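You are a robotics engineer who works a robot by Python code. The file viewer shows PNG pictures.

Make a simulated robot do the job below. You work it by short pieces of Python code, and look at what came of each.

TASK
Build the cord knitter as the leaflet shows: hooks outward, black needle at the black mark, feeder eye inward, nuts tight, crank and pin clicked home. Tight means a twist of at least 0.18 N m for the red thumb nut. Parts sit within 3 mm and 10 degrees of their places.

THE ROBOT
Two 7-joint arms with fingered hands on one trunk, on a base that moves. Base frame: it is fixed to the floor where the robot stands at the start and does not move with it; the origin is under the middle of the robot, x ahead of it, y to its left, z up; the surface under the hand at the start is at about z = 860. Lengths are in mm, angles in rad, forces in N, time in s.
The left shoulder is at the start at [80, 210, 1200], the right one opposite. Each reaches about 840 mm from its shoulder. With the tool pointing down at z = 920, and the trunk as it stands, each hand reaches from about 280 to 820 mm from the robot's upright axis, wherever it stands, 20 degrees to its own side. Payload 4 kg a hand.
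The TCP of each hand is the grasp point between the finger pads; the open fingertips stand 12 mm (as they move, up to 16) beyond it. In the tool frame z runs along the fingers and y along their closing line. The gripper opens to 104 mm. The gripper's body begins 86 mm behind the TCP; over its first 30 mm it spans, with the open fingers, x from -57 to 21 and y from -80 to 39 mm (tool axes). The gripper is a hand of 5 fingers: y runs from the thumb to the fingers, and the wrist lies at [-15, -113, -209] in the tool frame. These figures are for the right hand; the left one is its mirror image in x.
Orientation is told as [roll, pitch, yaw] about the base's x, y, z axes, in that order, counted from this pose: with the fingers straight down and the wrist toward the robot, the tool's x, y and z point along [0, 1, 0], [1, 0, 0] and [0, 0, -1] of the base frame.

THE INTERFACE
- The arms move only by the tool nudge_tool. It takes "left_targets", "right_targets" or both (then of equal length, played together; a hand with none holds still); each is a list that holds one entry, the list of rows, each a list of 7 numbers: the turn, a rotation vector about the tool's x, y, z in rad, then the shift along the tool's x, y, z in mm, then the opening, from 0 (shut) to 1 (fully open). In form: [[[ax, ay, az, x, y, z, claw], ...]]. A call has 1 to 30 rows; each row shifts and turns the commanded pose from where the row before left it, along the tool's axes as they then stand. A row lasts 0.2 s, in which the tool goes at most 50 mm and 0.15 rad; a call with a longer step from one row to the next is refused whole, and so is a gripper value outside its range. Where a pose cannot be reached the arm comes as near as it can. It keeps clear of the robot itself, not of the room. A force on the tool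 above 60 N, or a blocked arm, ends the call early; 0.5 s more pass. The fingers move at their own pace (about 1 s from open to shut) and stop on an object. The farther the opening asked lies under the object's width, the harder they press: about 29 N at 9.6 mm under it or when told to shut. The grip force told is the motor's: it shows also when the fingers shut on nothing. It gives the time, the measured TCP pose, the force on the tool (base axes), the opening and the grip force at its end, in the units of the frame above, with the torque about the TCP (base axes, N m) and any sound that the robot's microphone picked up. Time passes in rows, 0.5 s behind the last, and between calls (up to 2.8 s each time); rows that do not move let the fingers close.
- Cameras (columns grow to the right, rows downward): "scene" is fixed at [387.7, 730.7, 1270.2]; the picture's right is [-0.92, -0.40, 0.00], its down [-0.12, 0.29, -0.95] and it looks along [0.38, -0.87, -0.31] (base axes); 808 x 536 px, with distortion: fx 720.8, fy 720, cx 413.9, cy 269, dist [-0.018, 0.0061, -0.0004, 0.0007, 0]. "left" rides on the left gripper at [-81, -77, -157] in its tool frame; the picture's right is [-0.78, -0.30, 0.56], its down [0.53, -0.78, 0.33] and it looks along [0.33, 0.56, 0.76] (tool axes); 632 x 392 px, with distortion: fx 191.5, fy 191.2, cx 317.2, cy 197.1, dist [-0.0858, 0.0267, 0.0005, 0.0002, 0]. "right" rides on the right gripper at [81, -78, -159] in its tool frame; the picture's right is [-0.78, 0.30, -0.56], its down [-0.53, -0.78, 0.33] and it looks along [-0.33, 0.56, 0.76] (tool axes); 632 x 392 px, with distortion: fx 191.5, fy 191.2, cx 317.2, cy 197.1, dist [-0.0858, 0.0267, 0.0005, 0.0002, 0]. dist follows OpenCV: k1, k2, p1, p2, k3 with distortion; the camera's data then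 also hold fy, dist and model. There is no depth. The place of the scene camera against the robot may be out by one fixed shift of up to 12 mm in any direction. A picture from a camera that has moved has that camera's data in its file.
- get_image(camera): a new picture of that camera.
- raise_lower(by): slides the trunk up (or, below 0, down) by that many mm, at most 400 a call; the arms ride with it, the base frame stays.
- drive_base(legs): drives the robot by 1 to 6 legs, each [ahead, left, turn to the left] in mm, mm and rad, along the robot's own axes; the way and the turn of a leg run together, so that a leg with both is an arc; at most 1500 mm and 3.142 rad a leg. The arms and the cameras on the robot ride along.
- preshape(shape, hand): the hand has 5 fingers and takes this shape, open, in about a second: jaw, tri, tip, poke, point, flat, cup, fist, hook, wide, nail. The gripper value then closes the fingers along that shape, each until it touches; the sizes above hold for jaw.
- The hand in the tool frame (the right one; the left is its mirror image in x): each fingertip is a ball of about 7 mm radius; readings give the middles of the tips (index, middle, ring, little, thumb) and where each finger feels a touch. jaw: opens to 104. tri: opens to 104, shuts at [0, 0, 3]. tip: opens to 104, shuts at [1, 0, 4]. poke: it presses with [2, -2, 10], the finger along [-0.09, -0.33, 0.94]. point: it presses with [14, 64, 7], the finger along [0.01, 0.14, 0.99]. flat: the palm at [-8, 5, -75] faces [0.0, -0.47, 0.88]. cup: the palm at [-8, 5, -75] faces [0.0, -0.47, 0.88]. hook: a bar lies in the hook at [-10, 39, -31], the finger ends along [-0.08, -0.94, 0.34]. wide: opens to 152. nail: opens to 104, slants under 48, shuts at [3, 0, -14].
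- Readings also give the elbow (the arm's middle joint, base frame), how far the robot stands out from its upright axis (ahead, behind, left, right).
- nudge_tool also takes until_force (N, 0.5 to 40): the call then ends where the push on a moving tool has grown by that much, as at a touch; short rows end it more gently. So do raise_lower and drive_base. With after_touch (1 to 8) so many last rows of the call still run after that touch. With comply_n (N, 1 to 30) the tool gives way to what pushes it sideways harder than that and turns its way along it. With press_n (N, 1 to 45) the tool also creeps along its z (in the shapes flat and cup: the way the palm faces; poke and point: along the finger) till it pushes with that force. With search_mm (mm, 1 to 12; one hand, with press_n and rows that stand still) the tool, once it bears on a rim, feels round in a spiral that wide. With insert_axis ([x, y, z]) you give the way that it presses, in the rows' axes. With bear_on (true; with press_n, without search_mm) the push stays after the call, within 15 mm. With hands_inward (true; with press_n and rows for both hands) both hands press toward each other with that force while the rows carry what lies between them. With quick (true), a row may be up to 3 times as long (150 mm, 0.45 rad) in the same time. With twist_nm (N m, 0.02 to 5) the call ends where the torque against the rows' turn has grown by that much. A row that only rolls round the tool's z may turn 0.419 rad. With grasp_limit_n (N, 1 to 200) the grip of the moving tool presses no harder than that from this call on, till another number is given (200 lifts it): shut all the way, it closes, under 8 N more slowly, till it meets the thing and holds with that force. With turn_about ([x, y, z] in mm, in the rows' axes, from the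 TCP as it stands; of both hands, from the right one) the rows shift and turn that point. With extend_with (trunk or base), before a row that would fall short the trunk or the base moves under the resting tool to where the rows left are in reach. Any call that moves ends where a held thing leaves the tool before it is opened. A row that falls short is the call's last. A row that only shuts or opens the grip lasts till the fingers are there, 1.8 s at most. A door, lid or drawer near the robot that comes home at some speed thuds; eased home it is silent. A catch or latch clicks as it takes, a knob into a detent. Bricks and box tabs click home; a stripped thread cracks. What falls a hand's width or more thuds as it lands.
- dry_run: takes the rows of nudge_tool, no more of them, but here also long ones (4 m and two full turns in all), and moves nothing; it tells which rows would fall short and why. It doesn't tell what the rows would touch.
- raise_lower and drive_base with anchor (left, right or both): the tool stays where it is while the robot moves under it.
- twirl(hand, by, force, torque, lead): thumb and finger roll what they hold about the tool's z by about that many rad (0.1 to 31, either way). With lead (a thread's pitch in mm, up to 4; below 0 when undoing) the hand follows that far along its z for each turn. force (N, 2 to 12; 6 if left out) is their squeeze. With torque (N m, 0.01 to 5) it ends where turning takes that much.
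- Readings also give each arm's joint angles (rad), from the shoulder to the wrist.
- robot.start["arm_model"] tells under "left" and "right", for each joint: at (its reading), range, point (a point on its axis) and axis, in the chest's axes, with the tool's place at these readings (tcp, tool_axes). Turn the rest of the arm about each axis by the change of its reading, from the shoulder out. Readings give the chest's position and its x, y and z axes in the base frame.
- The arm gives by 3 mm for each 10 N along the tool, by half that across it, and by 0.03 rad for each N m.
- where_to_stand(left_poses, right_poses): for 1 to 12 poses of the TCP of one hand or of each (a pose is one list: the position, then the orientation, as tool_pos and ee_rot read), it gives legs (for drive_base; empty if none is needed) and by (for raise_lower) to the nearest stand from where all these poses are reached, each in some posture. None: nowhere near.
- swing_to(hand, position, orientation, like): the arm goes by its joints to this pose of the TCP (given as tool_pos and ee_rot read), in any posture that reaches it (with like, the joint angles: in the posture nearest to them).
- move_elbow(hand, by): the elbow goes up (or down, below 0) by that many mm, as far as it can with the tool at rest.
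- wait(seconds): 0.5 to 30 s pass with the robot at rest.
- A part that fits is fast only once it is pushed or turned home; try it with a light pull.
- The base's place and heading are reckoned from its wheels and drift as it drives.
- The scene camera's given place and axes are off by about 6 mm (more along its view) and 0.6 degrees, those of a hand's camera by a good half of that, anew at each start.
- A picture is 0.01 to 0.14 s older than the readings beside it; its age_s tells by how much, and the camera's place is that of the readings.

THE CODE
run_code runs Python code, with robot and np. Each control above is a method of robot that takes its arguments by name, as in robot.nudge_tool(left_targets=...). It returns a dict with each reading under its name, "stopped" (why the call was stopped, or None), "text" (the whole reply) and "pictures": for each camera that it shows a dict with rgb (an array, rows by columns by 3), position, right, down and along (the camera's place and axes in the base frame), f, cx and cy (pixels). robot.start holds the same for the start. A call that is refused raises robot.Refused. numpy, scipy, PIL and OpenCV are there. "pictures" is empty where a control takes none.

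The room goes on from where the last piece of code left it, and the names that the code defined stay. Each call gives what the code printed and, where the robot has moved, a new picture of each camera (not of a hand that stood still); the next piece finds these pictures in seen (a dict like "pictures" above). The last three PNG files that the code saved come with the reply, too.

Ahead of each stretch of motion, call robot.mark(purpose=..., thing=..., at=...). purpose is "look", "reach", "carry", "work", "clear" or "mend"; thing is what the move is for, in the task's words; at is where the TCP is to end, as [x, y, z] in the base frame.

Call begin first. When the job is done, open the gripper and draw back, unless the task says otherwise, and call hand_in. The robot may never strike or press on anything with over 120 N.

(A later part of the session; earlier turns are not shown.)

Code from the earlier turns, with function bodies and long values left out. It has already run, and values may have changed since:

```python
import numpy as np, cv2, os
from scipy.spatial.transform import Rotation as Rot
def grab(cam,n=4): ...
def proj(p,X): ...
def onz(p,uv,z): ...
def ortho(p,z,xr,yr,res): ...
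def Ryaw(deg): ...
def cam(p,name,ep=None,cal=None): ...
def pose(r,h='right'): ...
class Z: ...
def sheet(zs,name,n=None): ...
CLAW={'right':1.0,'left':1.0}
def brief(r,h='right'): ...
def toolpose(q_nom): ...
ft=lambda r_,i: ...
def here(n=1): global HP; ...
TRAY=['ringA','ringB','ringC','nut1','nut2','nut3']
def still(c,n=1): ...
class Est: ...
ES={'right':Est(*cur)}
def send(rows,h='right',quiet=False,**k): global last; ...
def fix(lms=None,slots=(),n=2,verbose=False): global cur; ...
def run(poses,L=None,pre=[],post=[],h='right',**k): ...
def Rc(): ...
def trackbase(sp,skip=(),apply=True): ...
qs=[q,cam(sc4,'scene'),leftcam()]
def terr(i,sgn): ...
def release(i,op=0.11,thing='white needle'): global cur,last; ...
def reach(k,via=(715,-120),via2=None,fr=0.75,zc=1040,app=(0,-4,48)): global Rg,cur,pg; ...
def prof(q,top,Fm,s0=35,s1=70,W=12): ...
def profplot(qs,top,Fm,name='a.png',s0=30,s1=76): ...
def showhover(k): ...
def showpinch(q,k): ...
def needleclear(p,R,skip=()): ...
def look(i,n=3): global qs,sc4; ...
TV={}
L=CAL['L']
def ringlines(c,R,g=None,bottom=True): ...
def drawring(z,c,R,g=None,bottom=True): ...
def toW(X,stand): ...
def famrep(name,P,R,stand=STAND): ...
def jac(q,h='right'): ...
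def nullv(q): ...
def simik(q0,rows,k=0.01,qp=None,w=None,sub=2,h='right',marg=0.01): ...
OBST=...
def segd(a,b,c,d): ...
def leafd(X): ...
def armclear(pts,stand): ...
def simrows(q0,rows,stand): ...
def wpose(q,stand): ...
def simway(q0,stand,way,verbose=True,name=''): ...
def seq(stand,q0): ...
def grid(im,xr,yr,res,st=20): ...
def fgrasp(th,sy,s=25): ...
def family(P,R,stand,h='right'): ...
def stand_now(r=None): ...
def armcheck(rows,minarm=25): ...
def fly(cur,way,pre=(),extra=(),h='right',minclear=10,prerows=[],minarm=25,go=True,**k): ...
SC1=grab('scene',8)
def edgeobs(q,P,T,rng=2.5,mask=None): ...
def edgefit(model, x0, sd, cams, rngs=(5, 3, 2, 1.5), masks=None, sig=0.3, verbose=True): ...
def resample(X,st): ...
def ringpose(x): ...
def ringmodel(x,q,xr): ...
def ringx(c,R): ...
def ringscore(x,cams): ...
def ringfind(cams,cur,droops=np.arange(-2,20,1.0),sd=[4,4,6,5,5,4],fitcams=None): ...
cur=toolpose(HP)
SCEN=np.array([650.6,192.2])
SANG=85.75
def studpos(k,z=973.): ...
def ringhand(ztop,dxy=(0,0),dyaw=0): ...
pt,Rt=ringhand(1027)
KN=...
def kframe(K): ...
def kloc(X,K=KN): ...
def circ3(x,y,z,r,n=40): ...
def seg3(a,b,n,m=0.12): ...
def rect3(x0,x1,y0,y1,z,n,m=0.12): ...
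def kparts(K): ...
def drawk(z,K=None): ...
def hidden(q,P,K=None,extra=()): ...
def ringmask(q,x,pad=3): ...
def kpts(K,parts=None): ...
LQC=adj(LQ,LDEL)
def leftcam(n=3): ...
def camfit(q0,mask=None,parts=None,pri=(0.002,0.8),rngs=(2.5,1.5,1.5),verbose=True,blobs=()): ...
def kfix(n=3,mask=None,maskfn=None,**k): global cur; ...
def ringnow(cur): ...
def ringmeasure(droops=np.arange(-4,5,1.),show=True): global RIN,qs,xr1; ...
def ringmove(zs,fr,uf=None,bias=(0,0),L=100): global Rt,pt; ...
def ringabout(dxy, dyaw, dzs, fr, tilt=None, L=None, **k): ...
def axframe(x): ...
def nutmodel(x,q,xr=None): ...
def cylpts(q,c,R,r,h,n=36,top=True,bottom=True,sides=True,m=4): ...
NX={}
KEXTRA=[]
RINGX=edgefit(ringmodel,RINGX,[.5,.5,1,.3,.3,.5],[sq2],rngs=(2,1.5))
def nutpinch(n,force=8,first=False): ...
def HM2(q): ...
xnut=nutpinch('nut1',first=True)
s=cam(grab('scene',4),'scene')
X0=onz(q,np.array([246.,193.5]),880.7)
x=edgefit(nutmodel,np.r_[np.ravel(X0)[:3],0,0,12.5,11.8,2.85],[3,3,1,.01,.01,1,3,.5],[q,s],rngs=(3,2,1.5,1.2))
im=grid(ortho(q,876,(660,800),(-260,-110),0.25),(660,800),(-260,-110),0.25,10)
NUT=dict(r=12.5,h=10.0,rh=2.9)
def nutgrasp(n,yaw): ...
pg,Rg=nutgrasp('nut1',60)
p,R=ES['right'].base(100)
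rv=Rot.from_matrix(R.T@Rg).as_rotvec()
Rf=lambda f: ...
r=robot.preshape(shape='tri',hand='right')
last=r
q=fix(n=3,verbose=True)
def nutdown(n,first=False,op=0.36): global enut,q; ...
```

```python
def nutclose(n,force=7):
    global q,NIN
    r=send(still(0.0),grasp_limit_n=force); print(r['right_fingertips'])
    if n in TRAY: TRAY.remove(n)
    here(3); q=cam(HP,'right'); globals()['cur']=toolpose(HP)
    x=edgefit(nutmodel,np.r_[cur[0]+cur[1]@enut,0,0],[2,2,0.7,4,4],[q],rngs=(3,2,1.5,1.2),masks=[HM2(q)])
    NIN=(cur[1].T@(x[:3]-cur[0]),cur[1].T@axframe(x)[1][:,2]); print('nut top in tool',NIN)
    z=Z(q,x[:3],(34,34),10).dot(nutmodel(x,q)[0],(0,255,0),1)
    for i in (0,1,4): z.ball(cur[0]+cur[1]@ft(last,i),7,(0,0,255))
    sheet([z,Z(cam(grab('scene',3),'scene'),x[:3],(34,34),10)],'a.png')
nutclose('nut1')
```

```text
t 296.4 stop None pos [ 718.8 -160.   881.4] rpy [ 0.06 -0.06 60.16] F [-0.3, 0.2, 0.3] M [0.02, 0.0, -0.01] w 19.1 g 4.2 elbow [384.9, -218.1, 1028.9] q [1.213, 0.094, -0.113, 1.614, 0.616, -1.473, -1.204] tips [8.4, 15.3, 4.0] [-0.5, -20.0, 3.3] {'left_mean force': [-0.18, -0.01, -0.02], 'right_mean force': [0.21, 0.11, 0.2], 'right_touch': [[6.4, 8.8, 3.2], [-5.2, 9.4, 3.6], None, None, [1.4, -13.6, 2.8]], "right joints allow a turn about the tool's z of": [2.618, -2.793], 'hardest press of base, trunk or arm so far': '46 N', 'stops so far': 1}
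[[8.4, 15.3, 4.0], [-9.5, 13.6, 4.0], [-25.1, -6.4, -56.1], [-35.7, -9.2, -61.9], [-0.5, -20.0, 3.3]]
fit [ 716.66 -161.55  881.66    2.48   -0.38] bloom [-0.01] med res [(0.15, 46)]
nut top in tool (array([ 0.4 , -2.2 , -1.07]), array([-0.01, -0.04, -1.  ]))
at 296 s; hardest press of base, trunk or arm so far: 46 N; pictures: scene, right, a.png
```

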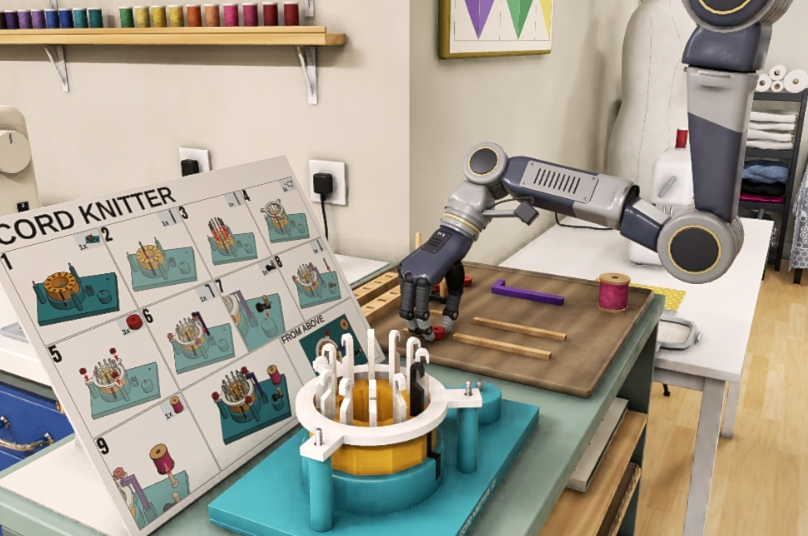

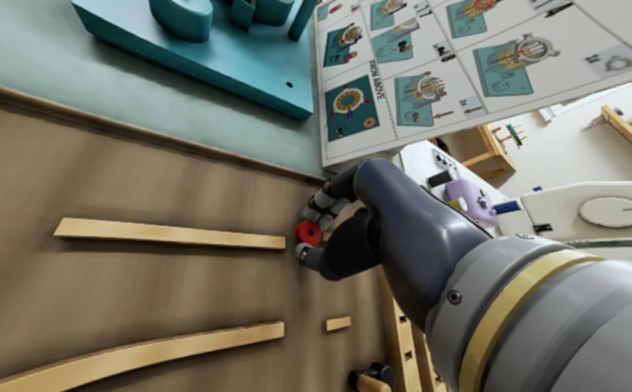

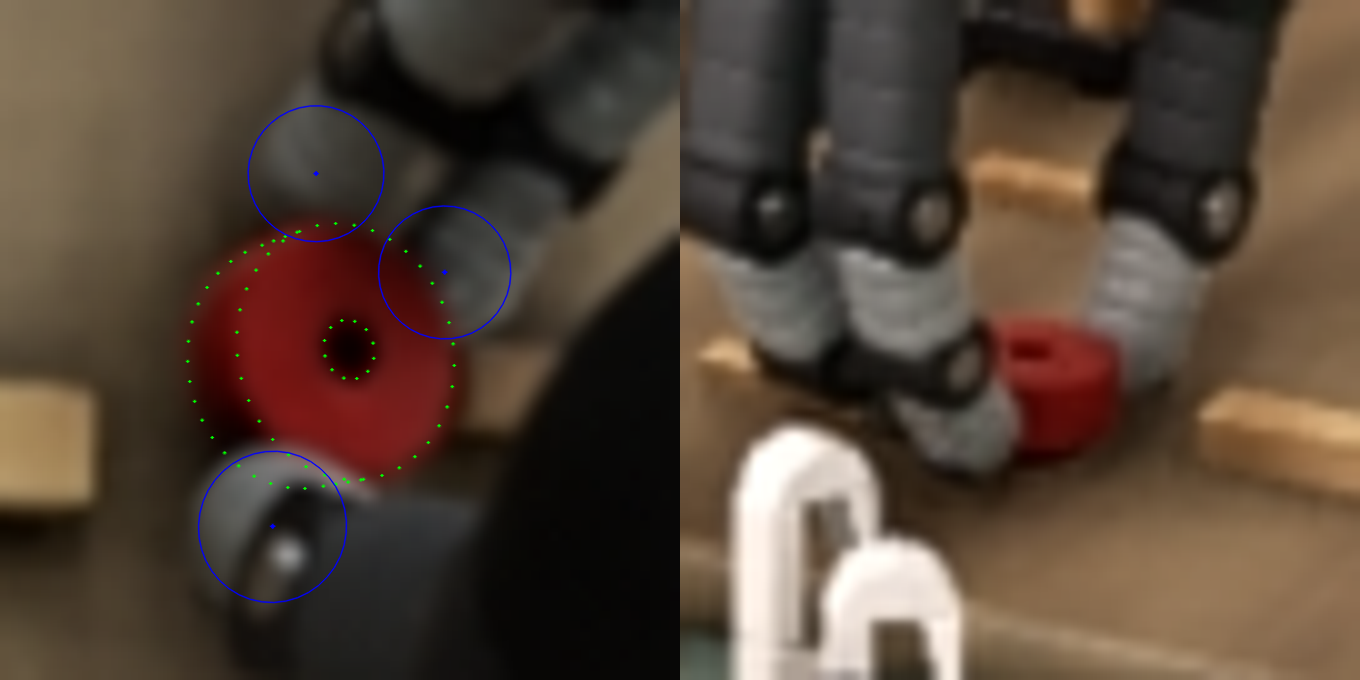

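```python
NH=14.0; NIN=(NIN[0],np.array([0,0,-1.]))
def nuthand(k,h,yaw,dxy=(0,0)):
    R=Ryaw(yaw); a=R@NIN[1]; rv=np.cross(a,[0,0,1.]); R=Rot.from_rotvec(rv).as_matrix()@R
    return studpos(k)+[dxy[0],dxy[1],NH+h]-R@NIN[0],R
def nutcarry(k,yaw,via,h=7,side=(0,0),zc=1035):
    global pt,Rt
    pt,Rt=nuthand(k,h,yaw); p,R=ES['right'].base(100); rv=Rot.from_matrix(R.T@Rt).as_rotvec(); Rf=lambda f:R@Rot.from_rotvec(f*rv).as_matrix()
    robot.mark(purpose='carry',thing='red thumb nut',at=(pt-[0,0,h]).tolist())
    way=[(p+[side[0],side[1],60],R,0)]+[(np.array(v[:3],float),Rf(v[3]),0) for v in via]+[(np.array([pt[0],pt[1],zc]),Rt,0),(pt,Rt,0)]
    r=fly(cur,way,pre=[(p+[0,0,6],R,0),(p+[0,0,20],R,0)],blend=0.6); print(r.get('right_touch'))
def nutfull(x,q,xr=None):
    c,R=axframe(x); a=nutmodel(x,q); b=cylpts(q,c-NUT['h']*R[:,2],R,8.,4.,16,False,True,False)
    return a
RINGM=lambda q0,c:ringmask(q0,RINGX,3)
def nutmeasure(k,use=(0,1,2),sd=[2,2,1.0,2.5,2.5],parts=None):
    global NIN,qs,xnut
    q=kfix(4,maskfn=RINGM,parts=parts); s=cam(grab('scene',4),'scene'); l=leftcam(); qs=[q,s,l]; a=cur[1]@NIN[1]
    x0=np.r_[cur[0]+cur[1]@NIN[0],np.degrees([-a[1],a[0]])]
    xa=edgefit(nutmodel,x0,sd,[q],rngs=(2.5,1.5,1.2),masks=[HM2(q)])
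    xnut=edgefit(nutmodel,xa,sd,[qs[i] for i in use],rngs=(1.5,1.2),masks=[[HM2(q),fingermask(s),fingermask(l)][i] for i in use]) if len(use)>1 else xa
    c,R=axframe(xnut); NIN=(cur[1].T@(c-cur[0]),cur[1].T@R[:,2]); e=c-NH*R[:,2]-studpos(k); print('nut foot - stud top',e,'tilt',xnut[3:5],'in tool',NIN)
    sheet([Z(q_,studpos(k)+[0,0,8],(h,h),sc).dot(nutmodel(xnut,q_)[0],(0,255,0),1).circ(studpos(k),2.5,(255,0,255)).circ(c-NH*R[:,2],2.5,(255,255,0),R) for q_,h,sc in zip(qs,(28,28,20),(10,10,14))],'a.png'); return e
def fingermask(q):
    m=np.zeros(q['rgb'].shape[:2],np.uint8); t=np.linspace(0,2*np.pi,14,endpoint=False)[:,None]; ch_=[]; c0=cur[0]+cur[1]@[0,0,3.]
    for i in ((0,1) if last['right_shape']=='tri' else (0,)): ti=ft(last,i); ch_+=[(ti,ti+[0,14,-16],7.5,9.5),(ti+[0,14,-16],ti+[0,28,-38],9.5,12)]
    tt=ft(last,4); ch_+=[(tt,tt+[0,-11,-26],8,11.5)]
    for a,b,ra_,rb_ in ch_:
        if np.linalg.norm(cur[0]+cur[1]@a-q['position'])>np.linalg.norm(c0-q['position'])+8: continue
        U=[]
        for X,r_ in((a,ra_),(b,rb_)):
            X=cur[0]+cur[1]@X; d=X-q['position']; d/=np.linalg.norm(d); e=np.cross(d,[0.1,0.2,1]); e/=np.linalg.norm(e); U.append(proj(q,X+r_*(np.cos(t)*e+np.sin(t)*np.cross(d,e))))
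        cv2.fillConvexPoly(m,cv2.convexHull(np.vstack(U).round().astype('i4')),1)
    return m
nutcarry(2,88,[(706,-60,1005,0.4)],side=(-6,4),zc=1025)
e=nutmeasure(2,use=(0,))
```

```text
12 rows; leaflet clearance 54; every row is in reach
arm: err 0.0 clear 70 (table) lim 0.28 elbow [ 539. -164. 1086.] q [ 0.59  0.66 -0.42  1.31  0.71 -1.44 -0.72]
t 299.3 stop None pos [724.6 145.9 991.4] rpy [ 0.17  0.   88.01] F [-0.3, 1.3, -0.7] M [0.0, 0.02, -0.02] w 17.6 g 7.2 elbow [543.1, -171.0, 1084.9] q [0.634, 0.674, -0.487, 1.309, 0.74, -1.414, -0.702] tips [8.5, 15.1, 3.5] [0.2, -19.2, 2.6] {'right_touch': [[6.7, 9.7, 3.6], [-6.4, 9.2, 3.0], None, None, [1.1, -13.3, 2.6]], "right joints allow a turn about the tool's z of": [3.142, -1.396], 'hardest press of base, trunk or arm so far': '46 N', 'stops so far': 1}
[[6.7, 9.7, 3.6], [-6.4, 9.2, 3.0], None, None, [1.1, -13.3, 2.6]]
cam [ 0.   -0.05  0.05] [-0.06 -0.07 -0.62] {'boss': (40, 0.39), 'pin': (14, 0.15), 'plate': (62, 0.06), 'si': (16, 0.11), 'so': (16, 0.17)}
fit [723.23 145.46 991.62  -2.43  -1.86] bloom [0.08] med res [(0.09, 45)]
nut foot - stud top [0.51 2.08 4.64] tilt [-2.43 -1.86] in tool (array([ 0.37, -0.84, -1.07]), array([ 0.04,  0.04, -1.  ]))
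at 299 s; hardest press of base, trunk or arm so far: 46 N; pictures: scene, right, a.png
```

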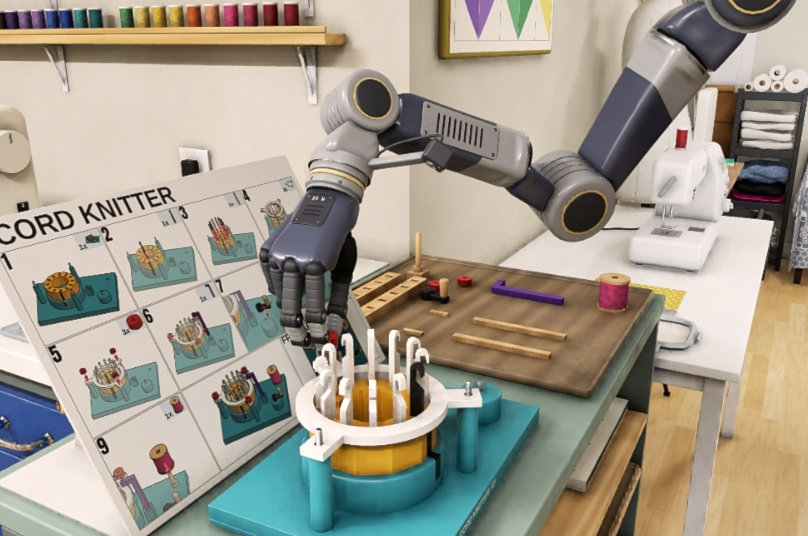

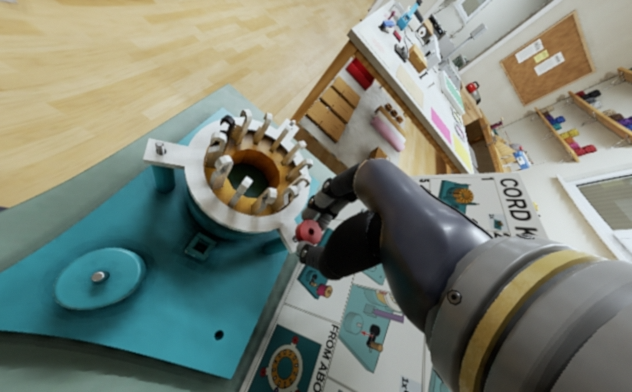

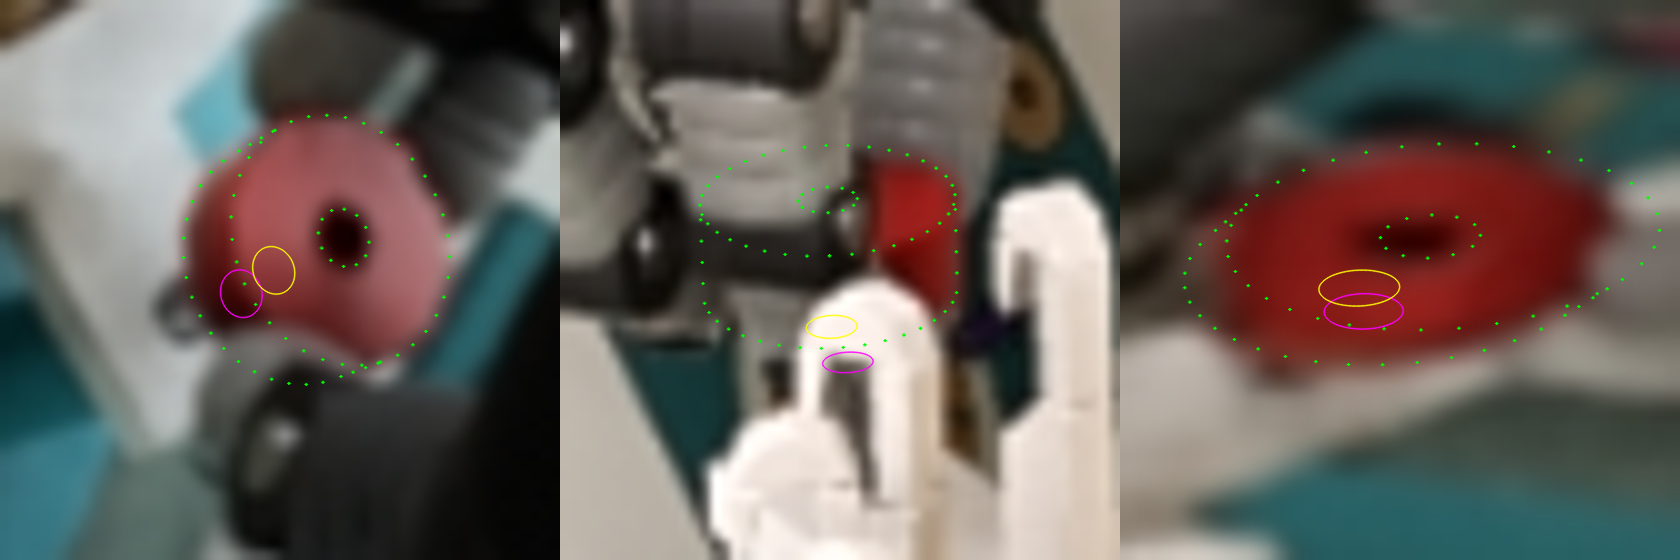

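```python
NIN=(np.array([0.2,-0.6,-0.4]),np.array([0,0,-1.]))
e=nutmeasure(2,use=(0,1,2),sd=[2,2,0.6,0.7,0.7])
def nutnudge(e,h,**k):
    d=np.array([0,0,h])-e; p,R=cur[0],Rc()
    prof=[(0.5,0.4),(0.87,0.8),(1,1)] if np.linalg.norm(d)>2.5 else [(0.65,0.5),(1,1)]
    r=run([(p+[d[0]*a,d[1]*a,d[2]*b],R,CLAW['right']) for a,b in prof],L=0.5*np.linalg.norm(d),**k); print(r.get('right_touch'))
if np.linalg.norm(e[:2])<5:
    nutnudge(e,2.0); NIN=(NIN[0],np.array([0,0,-1.])); e=nutmeasure(2,use=(0,1,2),sd=[2,2,0.6,0.7,0.7])
```

```text
cam [ 0.   -0.05  0.05] [-0.07 -0.07 -0.62] {'boss': (40, 0.4), 'pin': (14, 0.15), 'plate': (62, 0.05), 'si': (16, 0.1), 'so': (16, 0.19)}
fit [723.58 145.69 990.97  -0.34  -0.3 ] bloom [0.07] med res [(0.12, 47)]
fit [723.36 145.76 991.03  -0.45  -0.43] bloom [ 0.11 -0.45 -0.08] med res [(0.14, 47), (0.19, 24), (0.26, 39)]
nut foot - stud top [0.29 2.86 4.03] tilt [-0.45 -0.43] in tool (array([ 0.24, -0.53, -0.48]), array([ 0.01,  0.01, -1.  ]))
t 300.1 stop None pos [725.  142.9 991.4] rpy [ 0.17 -0.11 87.95] F [0.3, 0.8, 0.5] M [-0.01, 0.0, 0.03] w 17.6 g 6.7 elbow [542.4, -171.6, 1083.4] q [0.644, 0.665, -0.485, 1.319, 0.74, -1.419, -0.707] tips [8.5, 15.1, 3.5] [0.2, -19.2, 2.6] {'right_touch': [[7.2, 9.7, 3.7], [-6.5, 8.6, 3.0], None, None, [0.9, -13.0, 3.2]], "right joints allow a turn about the tool's z of": [3.142, -1.396], 'hardest press of base, trunk or arm so far': '46 N', 'stops so far': 1}
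[[7.2, 9.7, 3.7], [-6.5, 8.6, 3.0], None, None, [0.9, -13.0, 3.2]]
cam [ 0.12 -0.06  0.03] [-0.84 -0.   -1.44] {'boss': (40, 0.42), 'pin': (14, 0.11), 'plate': (60, 0.07), 'si': (16, 0.19), 'so': (15, 0.12)}
fit [723.93 141.83 990.47  -0.38  -0.42] bloom [0.05] med res [(0.16, 47)]
fit [723.65 141.79 990.68  -0.69  -0.71] bloom [ 0.09 -0.21 -0.  ] med res [(0.16, 46), (0.14, 22), (0.37, 40)]
nut foot - stud top [ 0.65 -1.16  3.68] tilt [-0.69 -0.71] in tool (array([ 0.37, -0.71, -0.73]), array([ 0.01,  0.01, -1.  ]))
at 300 s; hardest press of base, trunk or arm so far: 46 N; pictures: scene, right, a.png
```

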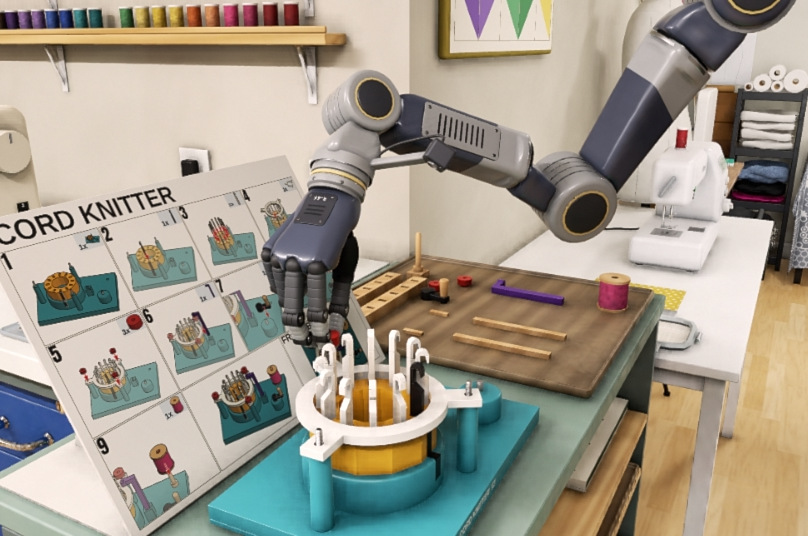

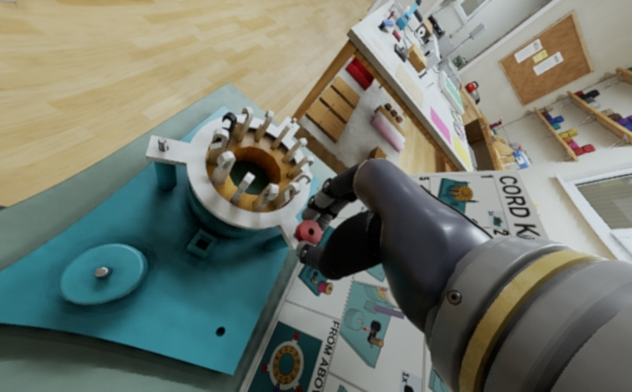

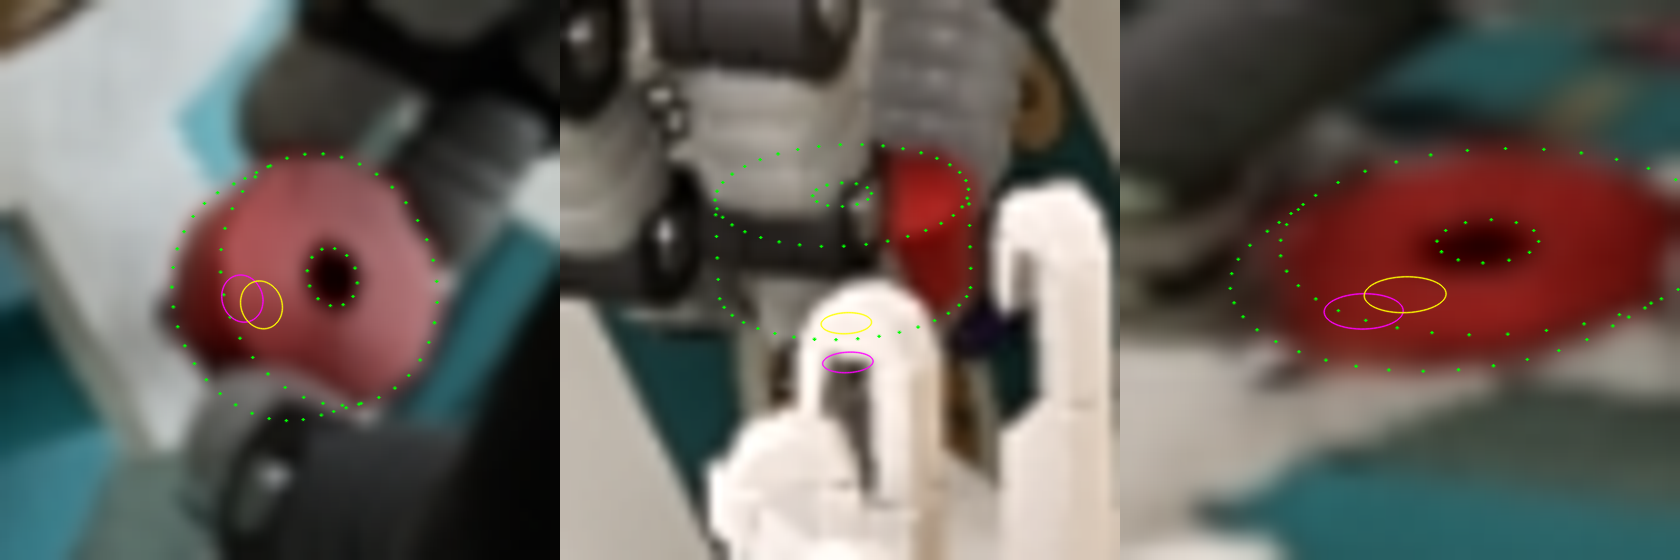

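```python
def nutdip(e,depth=7,uf=3):
    p,R=cur[0],Rc(); h=e[2]
    zs=[max(h-2.2,0),h-0.6,h+1,h+3,h+depth]
    r=run([(p+[-e[0],-e[1],-z],R,CLAW['right']) for z in zs],L=2,until_force=uf); print(r.get('right_touch')); return r
r=nutdip(np.array([0.65,-1.05,3.6])); NIN=(NIN[0],np.array([0,0,-1.])); e=nutmeasure(2,use=(0,1,2),sd=[2,2,1,2,2])
```

```text
t 302.1 stop stopped in row 5 (right hand): the force on the tool changed by as much as was asked; the commanded pose now lies on the row's line, as far along as the tool got pos [724.9 144.2 982.1] rpy [ 0.06 -0.11 87.95] F [2.0, 2.1, 1.3] M [0.05, -0.01, 0.03] w 17.5 g 7.0 elbow [540.8, -175.5, 1077.6] q [0.642, 0.653, -0.487, 1.309, 0.735, -1.4, -0.719] tips [8.5, 15.1, 3.5] [1.6, -18.8, 3.0] {'right_touch': [[7.2, 10.9, 4.4], [-5.1, 8.4, 3.8], None, None, [1.3, -12.5, 2.7]], "right joints allow a turn about the tool's z of": [3.142, -1.396], 'hardest press of base, trunk or arm so far': '46 N', 'stops so far': 1, 'stopped in row 5 (right hand)': "the force on the tool changed by as much as was asked; the commanded pose now lies on the row's line, as far along as the tool got"}
[[7.2, 10.9, 4.4], [-5.1, 8.4, 3.8], None, None, [1.3, -12.5, 2.7]]
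cam [ 0.08 -0.14 -0.  ] [-0.55 -0.18 -1.35] {'boss': (39, 0.45), 'pin': (14, 0.16), 'plate': (58, 0.06), 'si': (16, 0.4), 'so': (16, 0.16)}
fit [722.83 142.81 982.22  -0.08  -2.17] bloom [0.02] med res [(0.11, 45)]
fit [722.71 142.88 982.14  -0.03  -2.3 ] bloom [ 0.05 -0.22  0.1 ] med res [(0.12, 44), (0.3, 21), (0.24, 43)]
nut foot - stud top [ 0.09  0.09 -4.85] tilt [-0.03 -2.3 ] in tool (array([ 0.59, -0.42, -0.59]), array([ 0.04,  0.  , -1.  ]))
at 302 s; hardest press of base, trunk or arm so far: 46 N; pictures: scene, right, a.png
```

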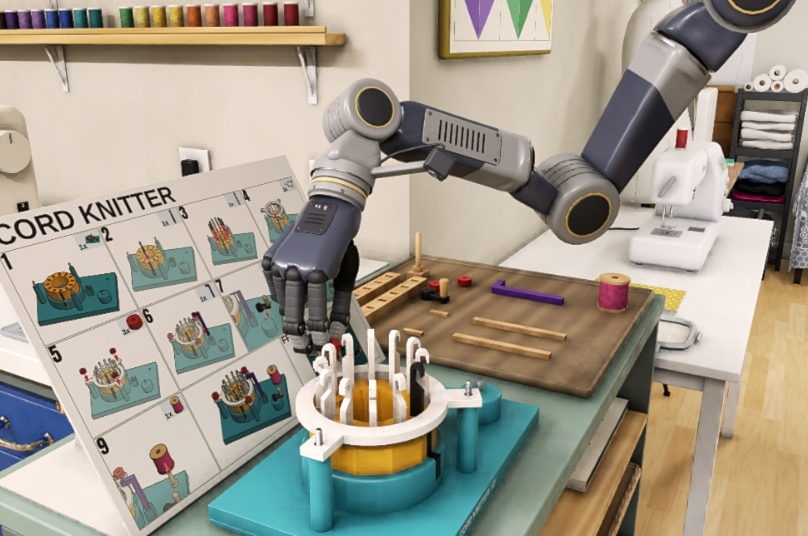

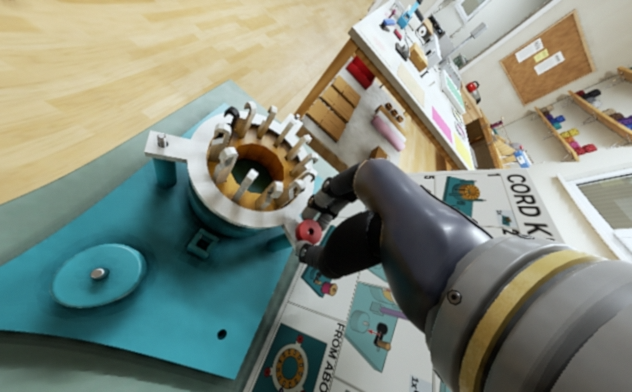

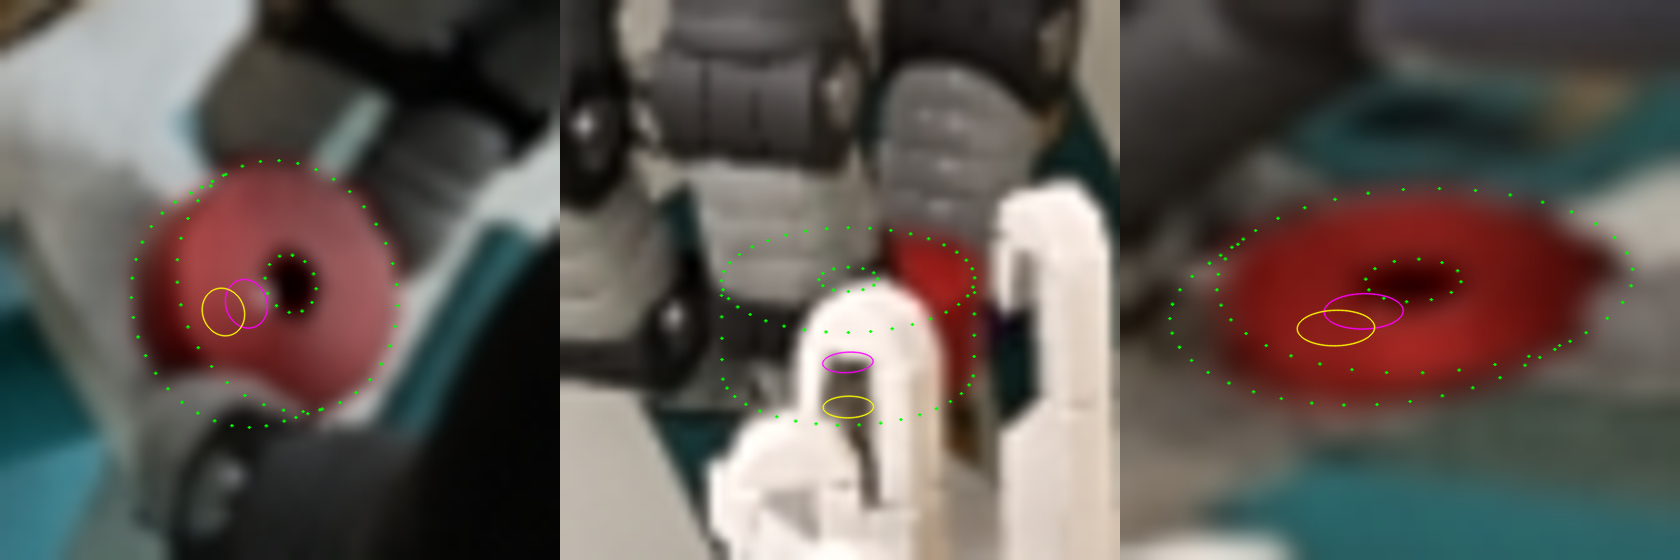

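```python
robot.mark(purpose='work',thing='red thumb nut',at=cur[0].tolist())
z0=cur[0][2]; d=cur[1].T@np.array([0.25,0.25,0])
rows=[[0,0,a,float(d[0])*(j==0),float(d[1])*(j==0),0,0.0] for j,a in enumerate((0.1,0.2,0.2,0.19,0.1))]
armcheck(rows)
r=send(rows,press_n=3,turn_about=[float(NIN[0][0]),float(NIN[0][1]),0.0],twist_nm=0.12); print(r['text'][-600:])
NIN=(NIN[0],np.array([0,0,-1.])); e=nutmeasure(2,use=(0,1,2),sd=[2,2,1,2,2]); print(cur[0],cur[0][2]-z0)
```

```text
arm: err 0.0 clear 91 (needles) lim 0.63 elbow [ 497. -169. 1062.] q [ 0.51  0.5  -0.49  1.53  0.12 -1.33  0.2 ]
t 303.6 stop None pos [723.5 143.  978.8] rpy [ 0.06 -0.17 42.63] F [3.5, 1.6, 0.9] M [0.06, -0.02, 0.03] w 15.5 g 7.1 elbow [491.5, -170.1, 1058.5] q [0.497, 0.487, -0.469, 1.529, 0.108, -1.319, 0.192] tips [9.1, 15.0, 5.5] [-1.3, -18.5, 2.5] {'right_touch': [[7.8, 11.6, 4.3], [-6.2, 10.6, 4.3], None, None, [0.5, -12.2, 2.9]], "right joints allow a turn about the tool's z of": [2.443, -2.269], 'hardest press of base, trunk or arm so far': '46 N', 'stops so far': 1}
.5], [-1.3, -18.5, 2.5]]
right_touch: [[7.8, 11.6, 4.3], [-6.2, 10.6, 4.3], -, -, [0.5, -12.2, 2.9]]
right_joint angles: [0.497, 0.487, -0.469, 1.529, 0.108, -1.319, 0.192]
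right_elbow: [491.5, -170.1, 1058.5]
right joints allow a turn about the tool's z of: [2.443, -2.269]
trunk travel left (down, up): [-705.0, 135.0]
robot x, y, heading: [157.5, -155.4, 0.933]
stands out: [659.0, 270.0, 370.0, 342.0]
chest position: [163.0, -149.0, 1329.2]
chest axes: [[0.5972, 0.8021, -0.0034], [-0.8021, 0.5972, 0.0003], [0.0023, 0.0025, 1.0]]
hardest press of base, trunk or arm so far: 46 N
stops so far: 1
cam [ 0.03 -0.09  0.01] [-0.94  0.05 -0.23] {'boss': (15, 0.26), 'pin': (14, 0.03), 'plate': (45, 0.08), 'si': (16, 0.41), 'so': (11, 0.18)}
fit [723.98 143.12 977.99  -3.91  -1.98] bloom [-0.01] med res [(0.14, 47)]
fit [723.29 143.33 978.62  -6.93  -3.1 ] bloom [ 0.05 -0.03  0.05] med res [(0.15, 49), (0.42, 29), (0.37, 48)]
nut foot - stud top [ 0.87 -1.14 -8.25] tilt [-6.93 -3.1 ] in tool (array([ 0.52, -0.05, -0.74]), array([ 0.13,  0.04, -0.99]))
[723.68 142.99 977.88] -3.6686919286562443
at 304 s; hardest press of base, trunk or arm so far: 46 N; pictures: scene, right, a.png
```

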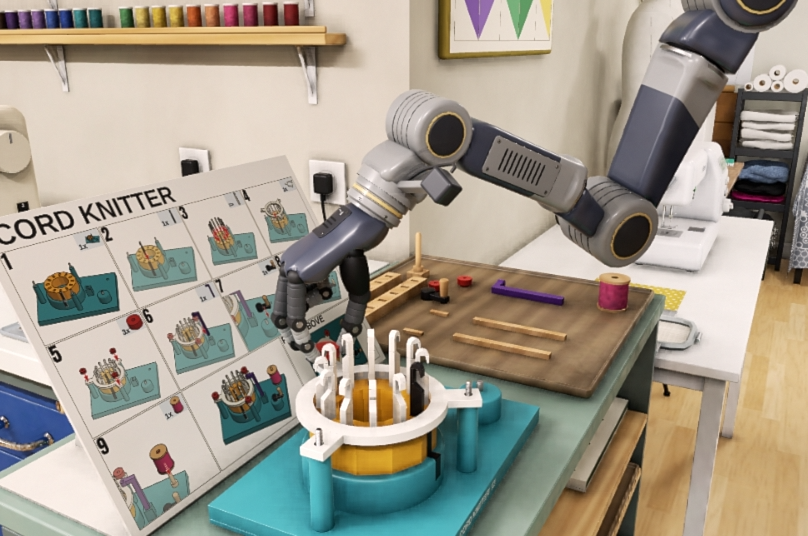

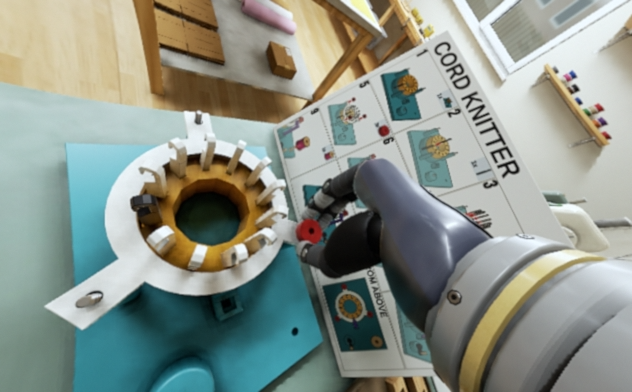

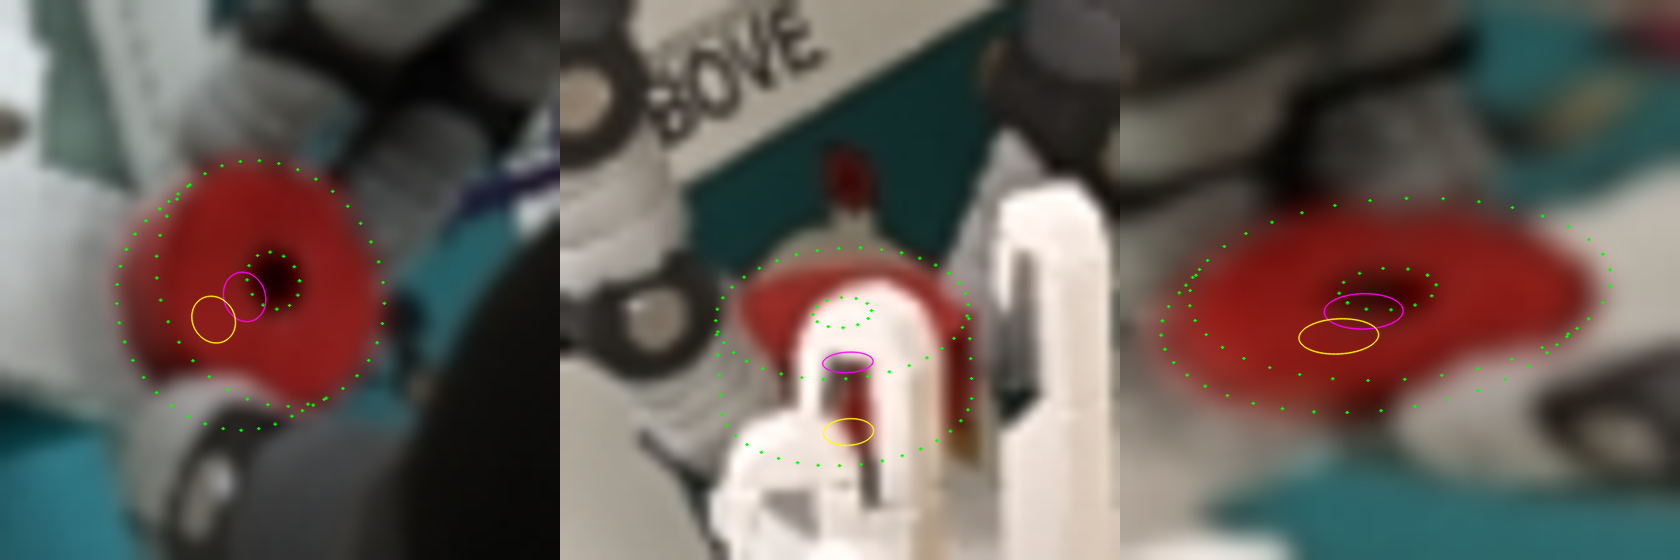

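```python
r=robot.preshape(shape='tip',hand='right'); last=r; CLAW['right']=1.0; brief(r); ES['right']=Est(*pose(r)); ES['right'].L=0
def nutz(k,x0z,show=True,name='a.png'):
    global qs
    q=kfix(4,maskfn=RINGM,verbose=False); s=cam(grab('scene',4),'scene'); l=leftcam(); qs=[q,s,l]; x0=np.r_[studpos(k,x0z),0,0]
    xa=edgefit(nutmodel,x0,[0.15,0.15,3,0.2,0.2],[q],rngs=(3,2,1.2),masks=[HM2(q)]); c=xa[:3]
    print('nut top z %.2f'%c[2],'in tool',cur[1].T@(c-cur[0]),'hand',cur[0])
    if show: sheet([Z(q_,studpos(k)+[0,0,2],(h,h),sc).dot(nutmodel(xa,q_)[0],(0,255,0),1) for q_,h,sc in zip(qs,(28,28,20),(10,10,14))],name)
    return xa
xa=nutz(2,978)
```

```text
t 304.5 stop None pos [721.1 142.4 976.6] rpy [ 0.   -0.11 42.57] F [0.1, 0.0, -0.5] M [0.0, 0.03, 0.02] w 94.0 g 0.2 elbow [491.1, -169.1, 1058.2] q [0.497, 0.485, -0.469, 1.527, 0.106, -1.319, 0.192] tips [0.9, 53.2, 3.9] [-0.1, -59.0, 2.1] {'hardest press of base, trunk or arm so far': '46 N', 'stops so far': 1}
fit [723.18 142.79 979.26  -0.03  -0.05] bloom [0.01] med res [(0.17, 72)]
nut top z 979.26 in tool [-0.49 -0.79 -1.77] hand [723.42 143.69 977.5 ]
at 305 s; hardest press of base, trunk or arm so far: 46 N; pictures: scene, right, a.png
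```

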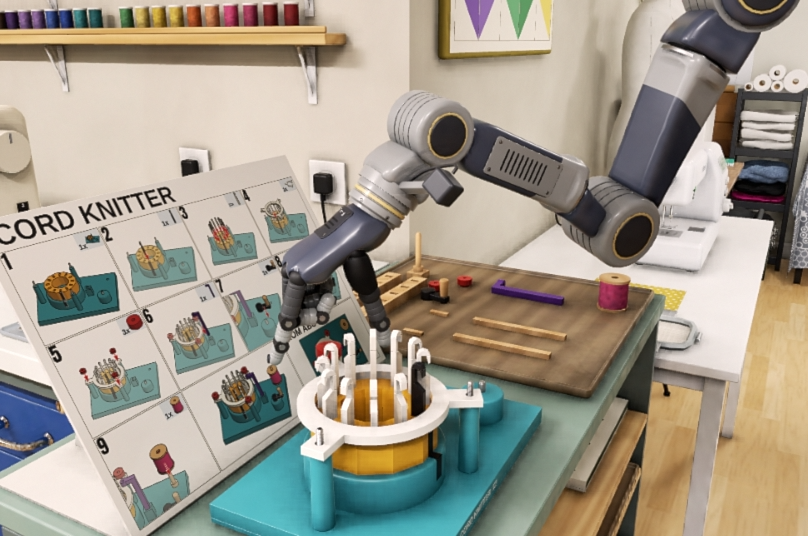

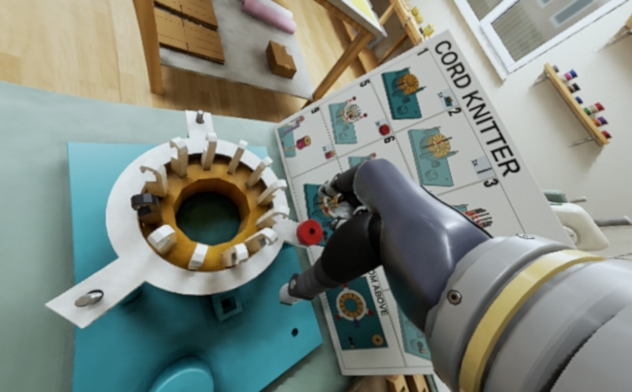

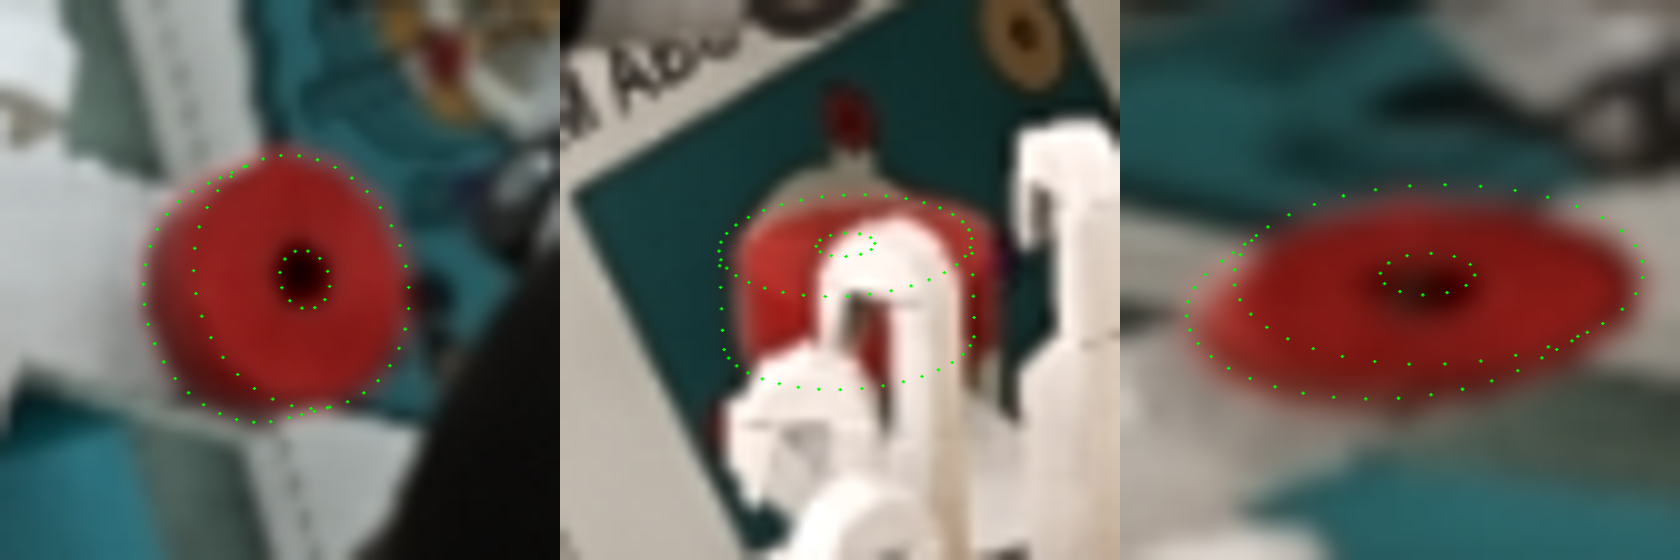

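```python
KN0=dict(KN)
def basemodel(x,q,xr):
    K=dict(KN0); K.update(cx=x[0],cy=x[1],ang=x[2]); P,T,nm=kpts(K,['plate','boss','so','si','pin'])
    key=(id(q['rgb']),tuple(np.round(xr,3)))
    if key not in _VIS:
        K.update(cx=xr[0],cy=xr[1],ang=xr[2]); Pr=kpts(K,['plate','boss','so','si','pin'])[0]; _VIS[key]=~hidden(q,Pr,K,[(np.array(xr[:2]),70,950,962)]+[(studpos(k)[:2],17,950,985) for k in range(3)]+KEXTRA)
    k=_VIS[key]; return P[k],T[k]
_VIS={}
xk0=np.array([KN0['cx'],KN0['cy'],KN0['ang']])
BREFX=edgefit(basemodel,xk0,[5,5,3],[cam(SC1,'scene'),LQC],rngs=(2,1.5,1.5))
def basefit(apply=True,rngs=(4,2.5,1.5,1.5)):
    global SCEN,SANG,RINGX
    _VIS.clear(); s=cam(grab('scene',4),'scene'); l=leftcam(4); x0=np.array([KN['cx'],KN['cy'],KN['ang']])
    x=edgefit(basemodel,x0+BREFX-xk0,[5,5,3],[s,l],rngs=rngs)-BREFX+xk0; d=x-x0; print('base now',x,'change',d,'total',x-xk0)
    if apply:
        KN.update(cx=x[0],cy=x[1],ang=x[2]); RINGX=RINGX+[d[0],d[1],0,0,0,d[2]]; SCEN=x[:2].copy(); SANG=x[2]
        OBST['needles']=(np.array([x[0],x[1],900]),np.array([x[0],x[1],975]),62)
    return s,l
s,l=basefit(); trackbase(grab('scene',3),skip=('stud1','stud2'),apply=False)
xa=nutz(2,978)
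```

```text
fit [650.59 192.16  85.74] bloom [-0.07 -0.03] med res [(0.06, 71), (0.14, 103)]
fit [649.55 191.55  85.18] bloom [-0.02  0.09] med res [(0.06, 71), (0.16, 98)]
base now [649.55 191.59  85.19] change [-1.05 -0.61 -0.56] total [-1.05 -0.61 -0.56]
base [-1.09 -3.4  -0.06] change [-1.01 -0.8  -0.64] {'front': 0.33, 'left': 0.15}
fit [721.65 141.44 979.06  -0.03  -0.05] bloom [0.02] med res [(0.17, 71)]
nut top z 979.06 in tool [-0.38 -0.85 -2.01] hand [722.02 142.29 977.06]
at 305 s; hardest press of base, trunk or arm so far: 46 N; pictures: a.png
```

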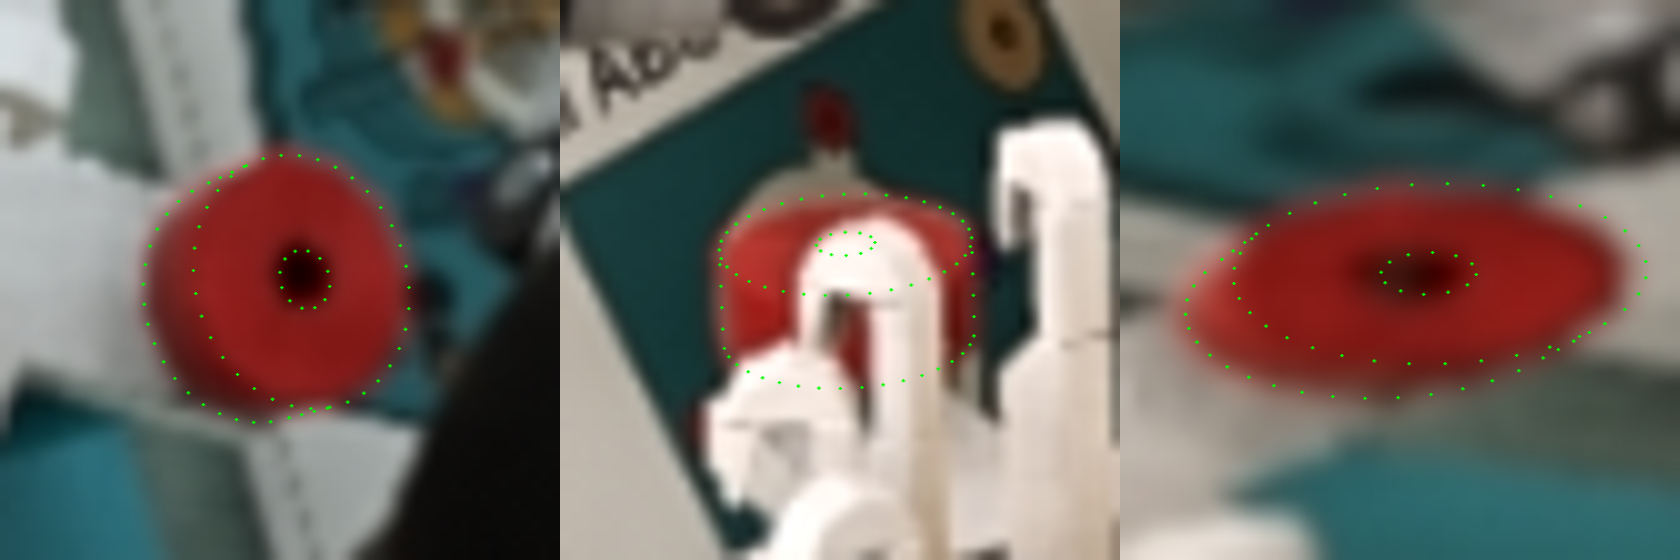

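```python
robot.mark(purpose='work',thing='red thumb nut',at=cur[0].tolist())
r=send([[0,0,0,-0.4,-0.15,0.3,0.7],[0,0,0,-0.4,-0.15,0.3,0.45],[0,0,0,0,0,0,0.3]],quiet=True)
r=robot.twirl(hand='right',by=6.28,force=6,torque=0.08,lead=1.0); last=r; print(r['text']); ES['right']=Est(*pose(r)); ES['right'].L=0
s,l=basefit(); xa=nutz(2,977.5)
```

```text
t: 330.6
left_tool_pos: [420.8, 378.1, 1314.5]
left_ee_rot: [0.001, 0.003, 0.933]
left_contact_force: [0.2, -0.4, 0.7]
left_mean force: [-0.03, -0.02, -0.22]
left_moment: [0.0, -0.01, 0.04]
left_gripper_width: 104.0
left_grasp_force: 0.1
left_shape: jaw
left_fingertips: [[-5.9, 58.0, 3.3], [11.5, 59.2, 4.0], [28.1, 60.1, 0.4], [43.1, 57.3, -19.0], [-0.5, -58.6, 1.7]]
left_joint angles: [0.251, 1.52, -0.703, 1.365, 0.71, -1.93, 0.634]
left_elbow: [139.4, 318.6, 1298.4]
right_tool_pos: [725.1, 141.9, 975.3]
right_ee_rot: [0.0, 0.0, 0.744]
right_contact_force: [0.1, 0.5, 0.1]
right_mean force: [0.13, 0.2, 0.04]
right_moment: [-0.01, 0.01, -0.01]
right_gripper_width: 20.1
right_grasp_force: 0.1
right_shape: tip
right_fingertips: [[7.9, 19.3, 4.6], [-8.1, -2.9, -50.5], [-25.5, -6.0, -58.3], [-36.5, -7.2, -64.8], [-8.0, -21.0, 3.6]]
right_joint angles: [0.499, 0.485, -0.468, 1.524, 0.106, -1.316, 0.188]
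right_elbow: [491.1, -169.1, 1058.2]
trunk travel left (down, up): [-705.0, 135.0]
robot x, y, heading: [157.5, -155.4, 0.933]
stands out: [659.0, 270.0, 370.0, 343.0]
chest position: [162.3, -150.3, 1330.1]
chest axes: [[0.5971, 0.8022, -0.003], [-0.8022, 0.5971, 0.0002], [0.002, 0.0023, 1.0]]
hardest press of base, trunk or arm so far: 46 N
stops so far: 1
fingers rolled: 6.353
strokes: 10
fit [649.5  191.42  85.21] bloom [-0.04 -0.05] med res [(0.07, 69), (0.18, 95)]
base now [649.51 191.46  85.21] change [-0.04 -0.13  0.02] total [-1.09 -0.74 -0.54]
fit [721.63 141.33 977.92  -0.03  -0.04] bloom [0.1] med res [(0.13, 66)]
nut top z 977.92 in tool [ 1.26 -1.88 -2.64] hand [723.87 141.69 975.28]
at 331 s; hardest press of base, trunk or arm so far: 46 N; pictures: scene, right, a.png
```

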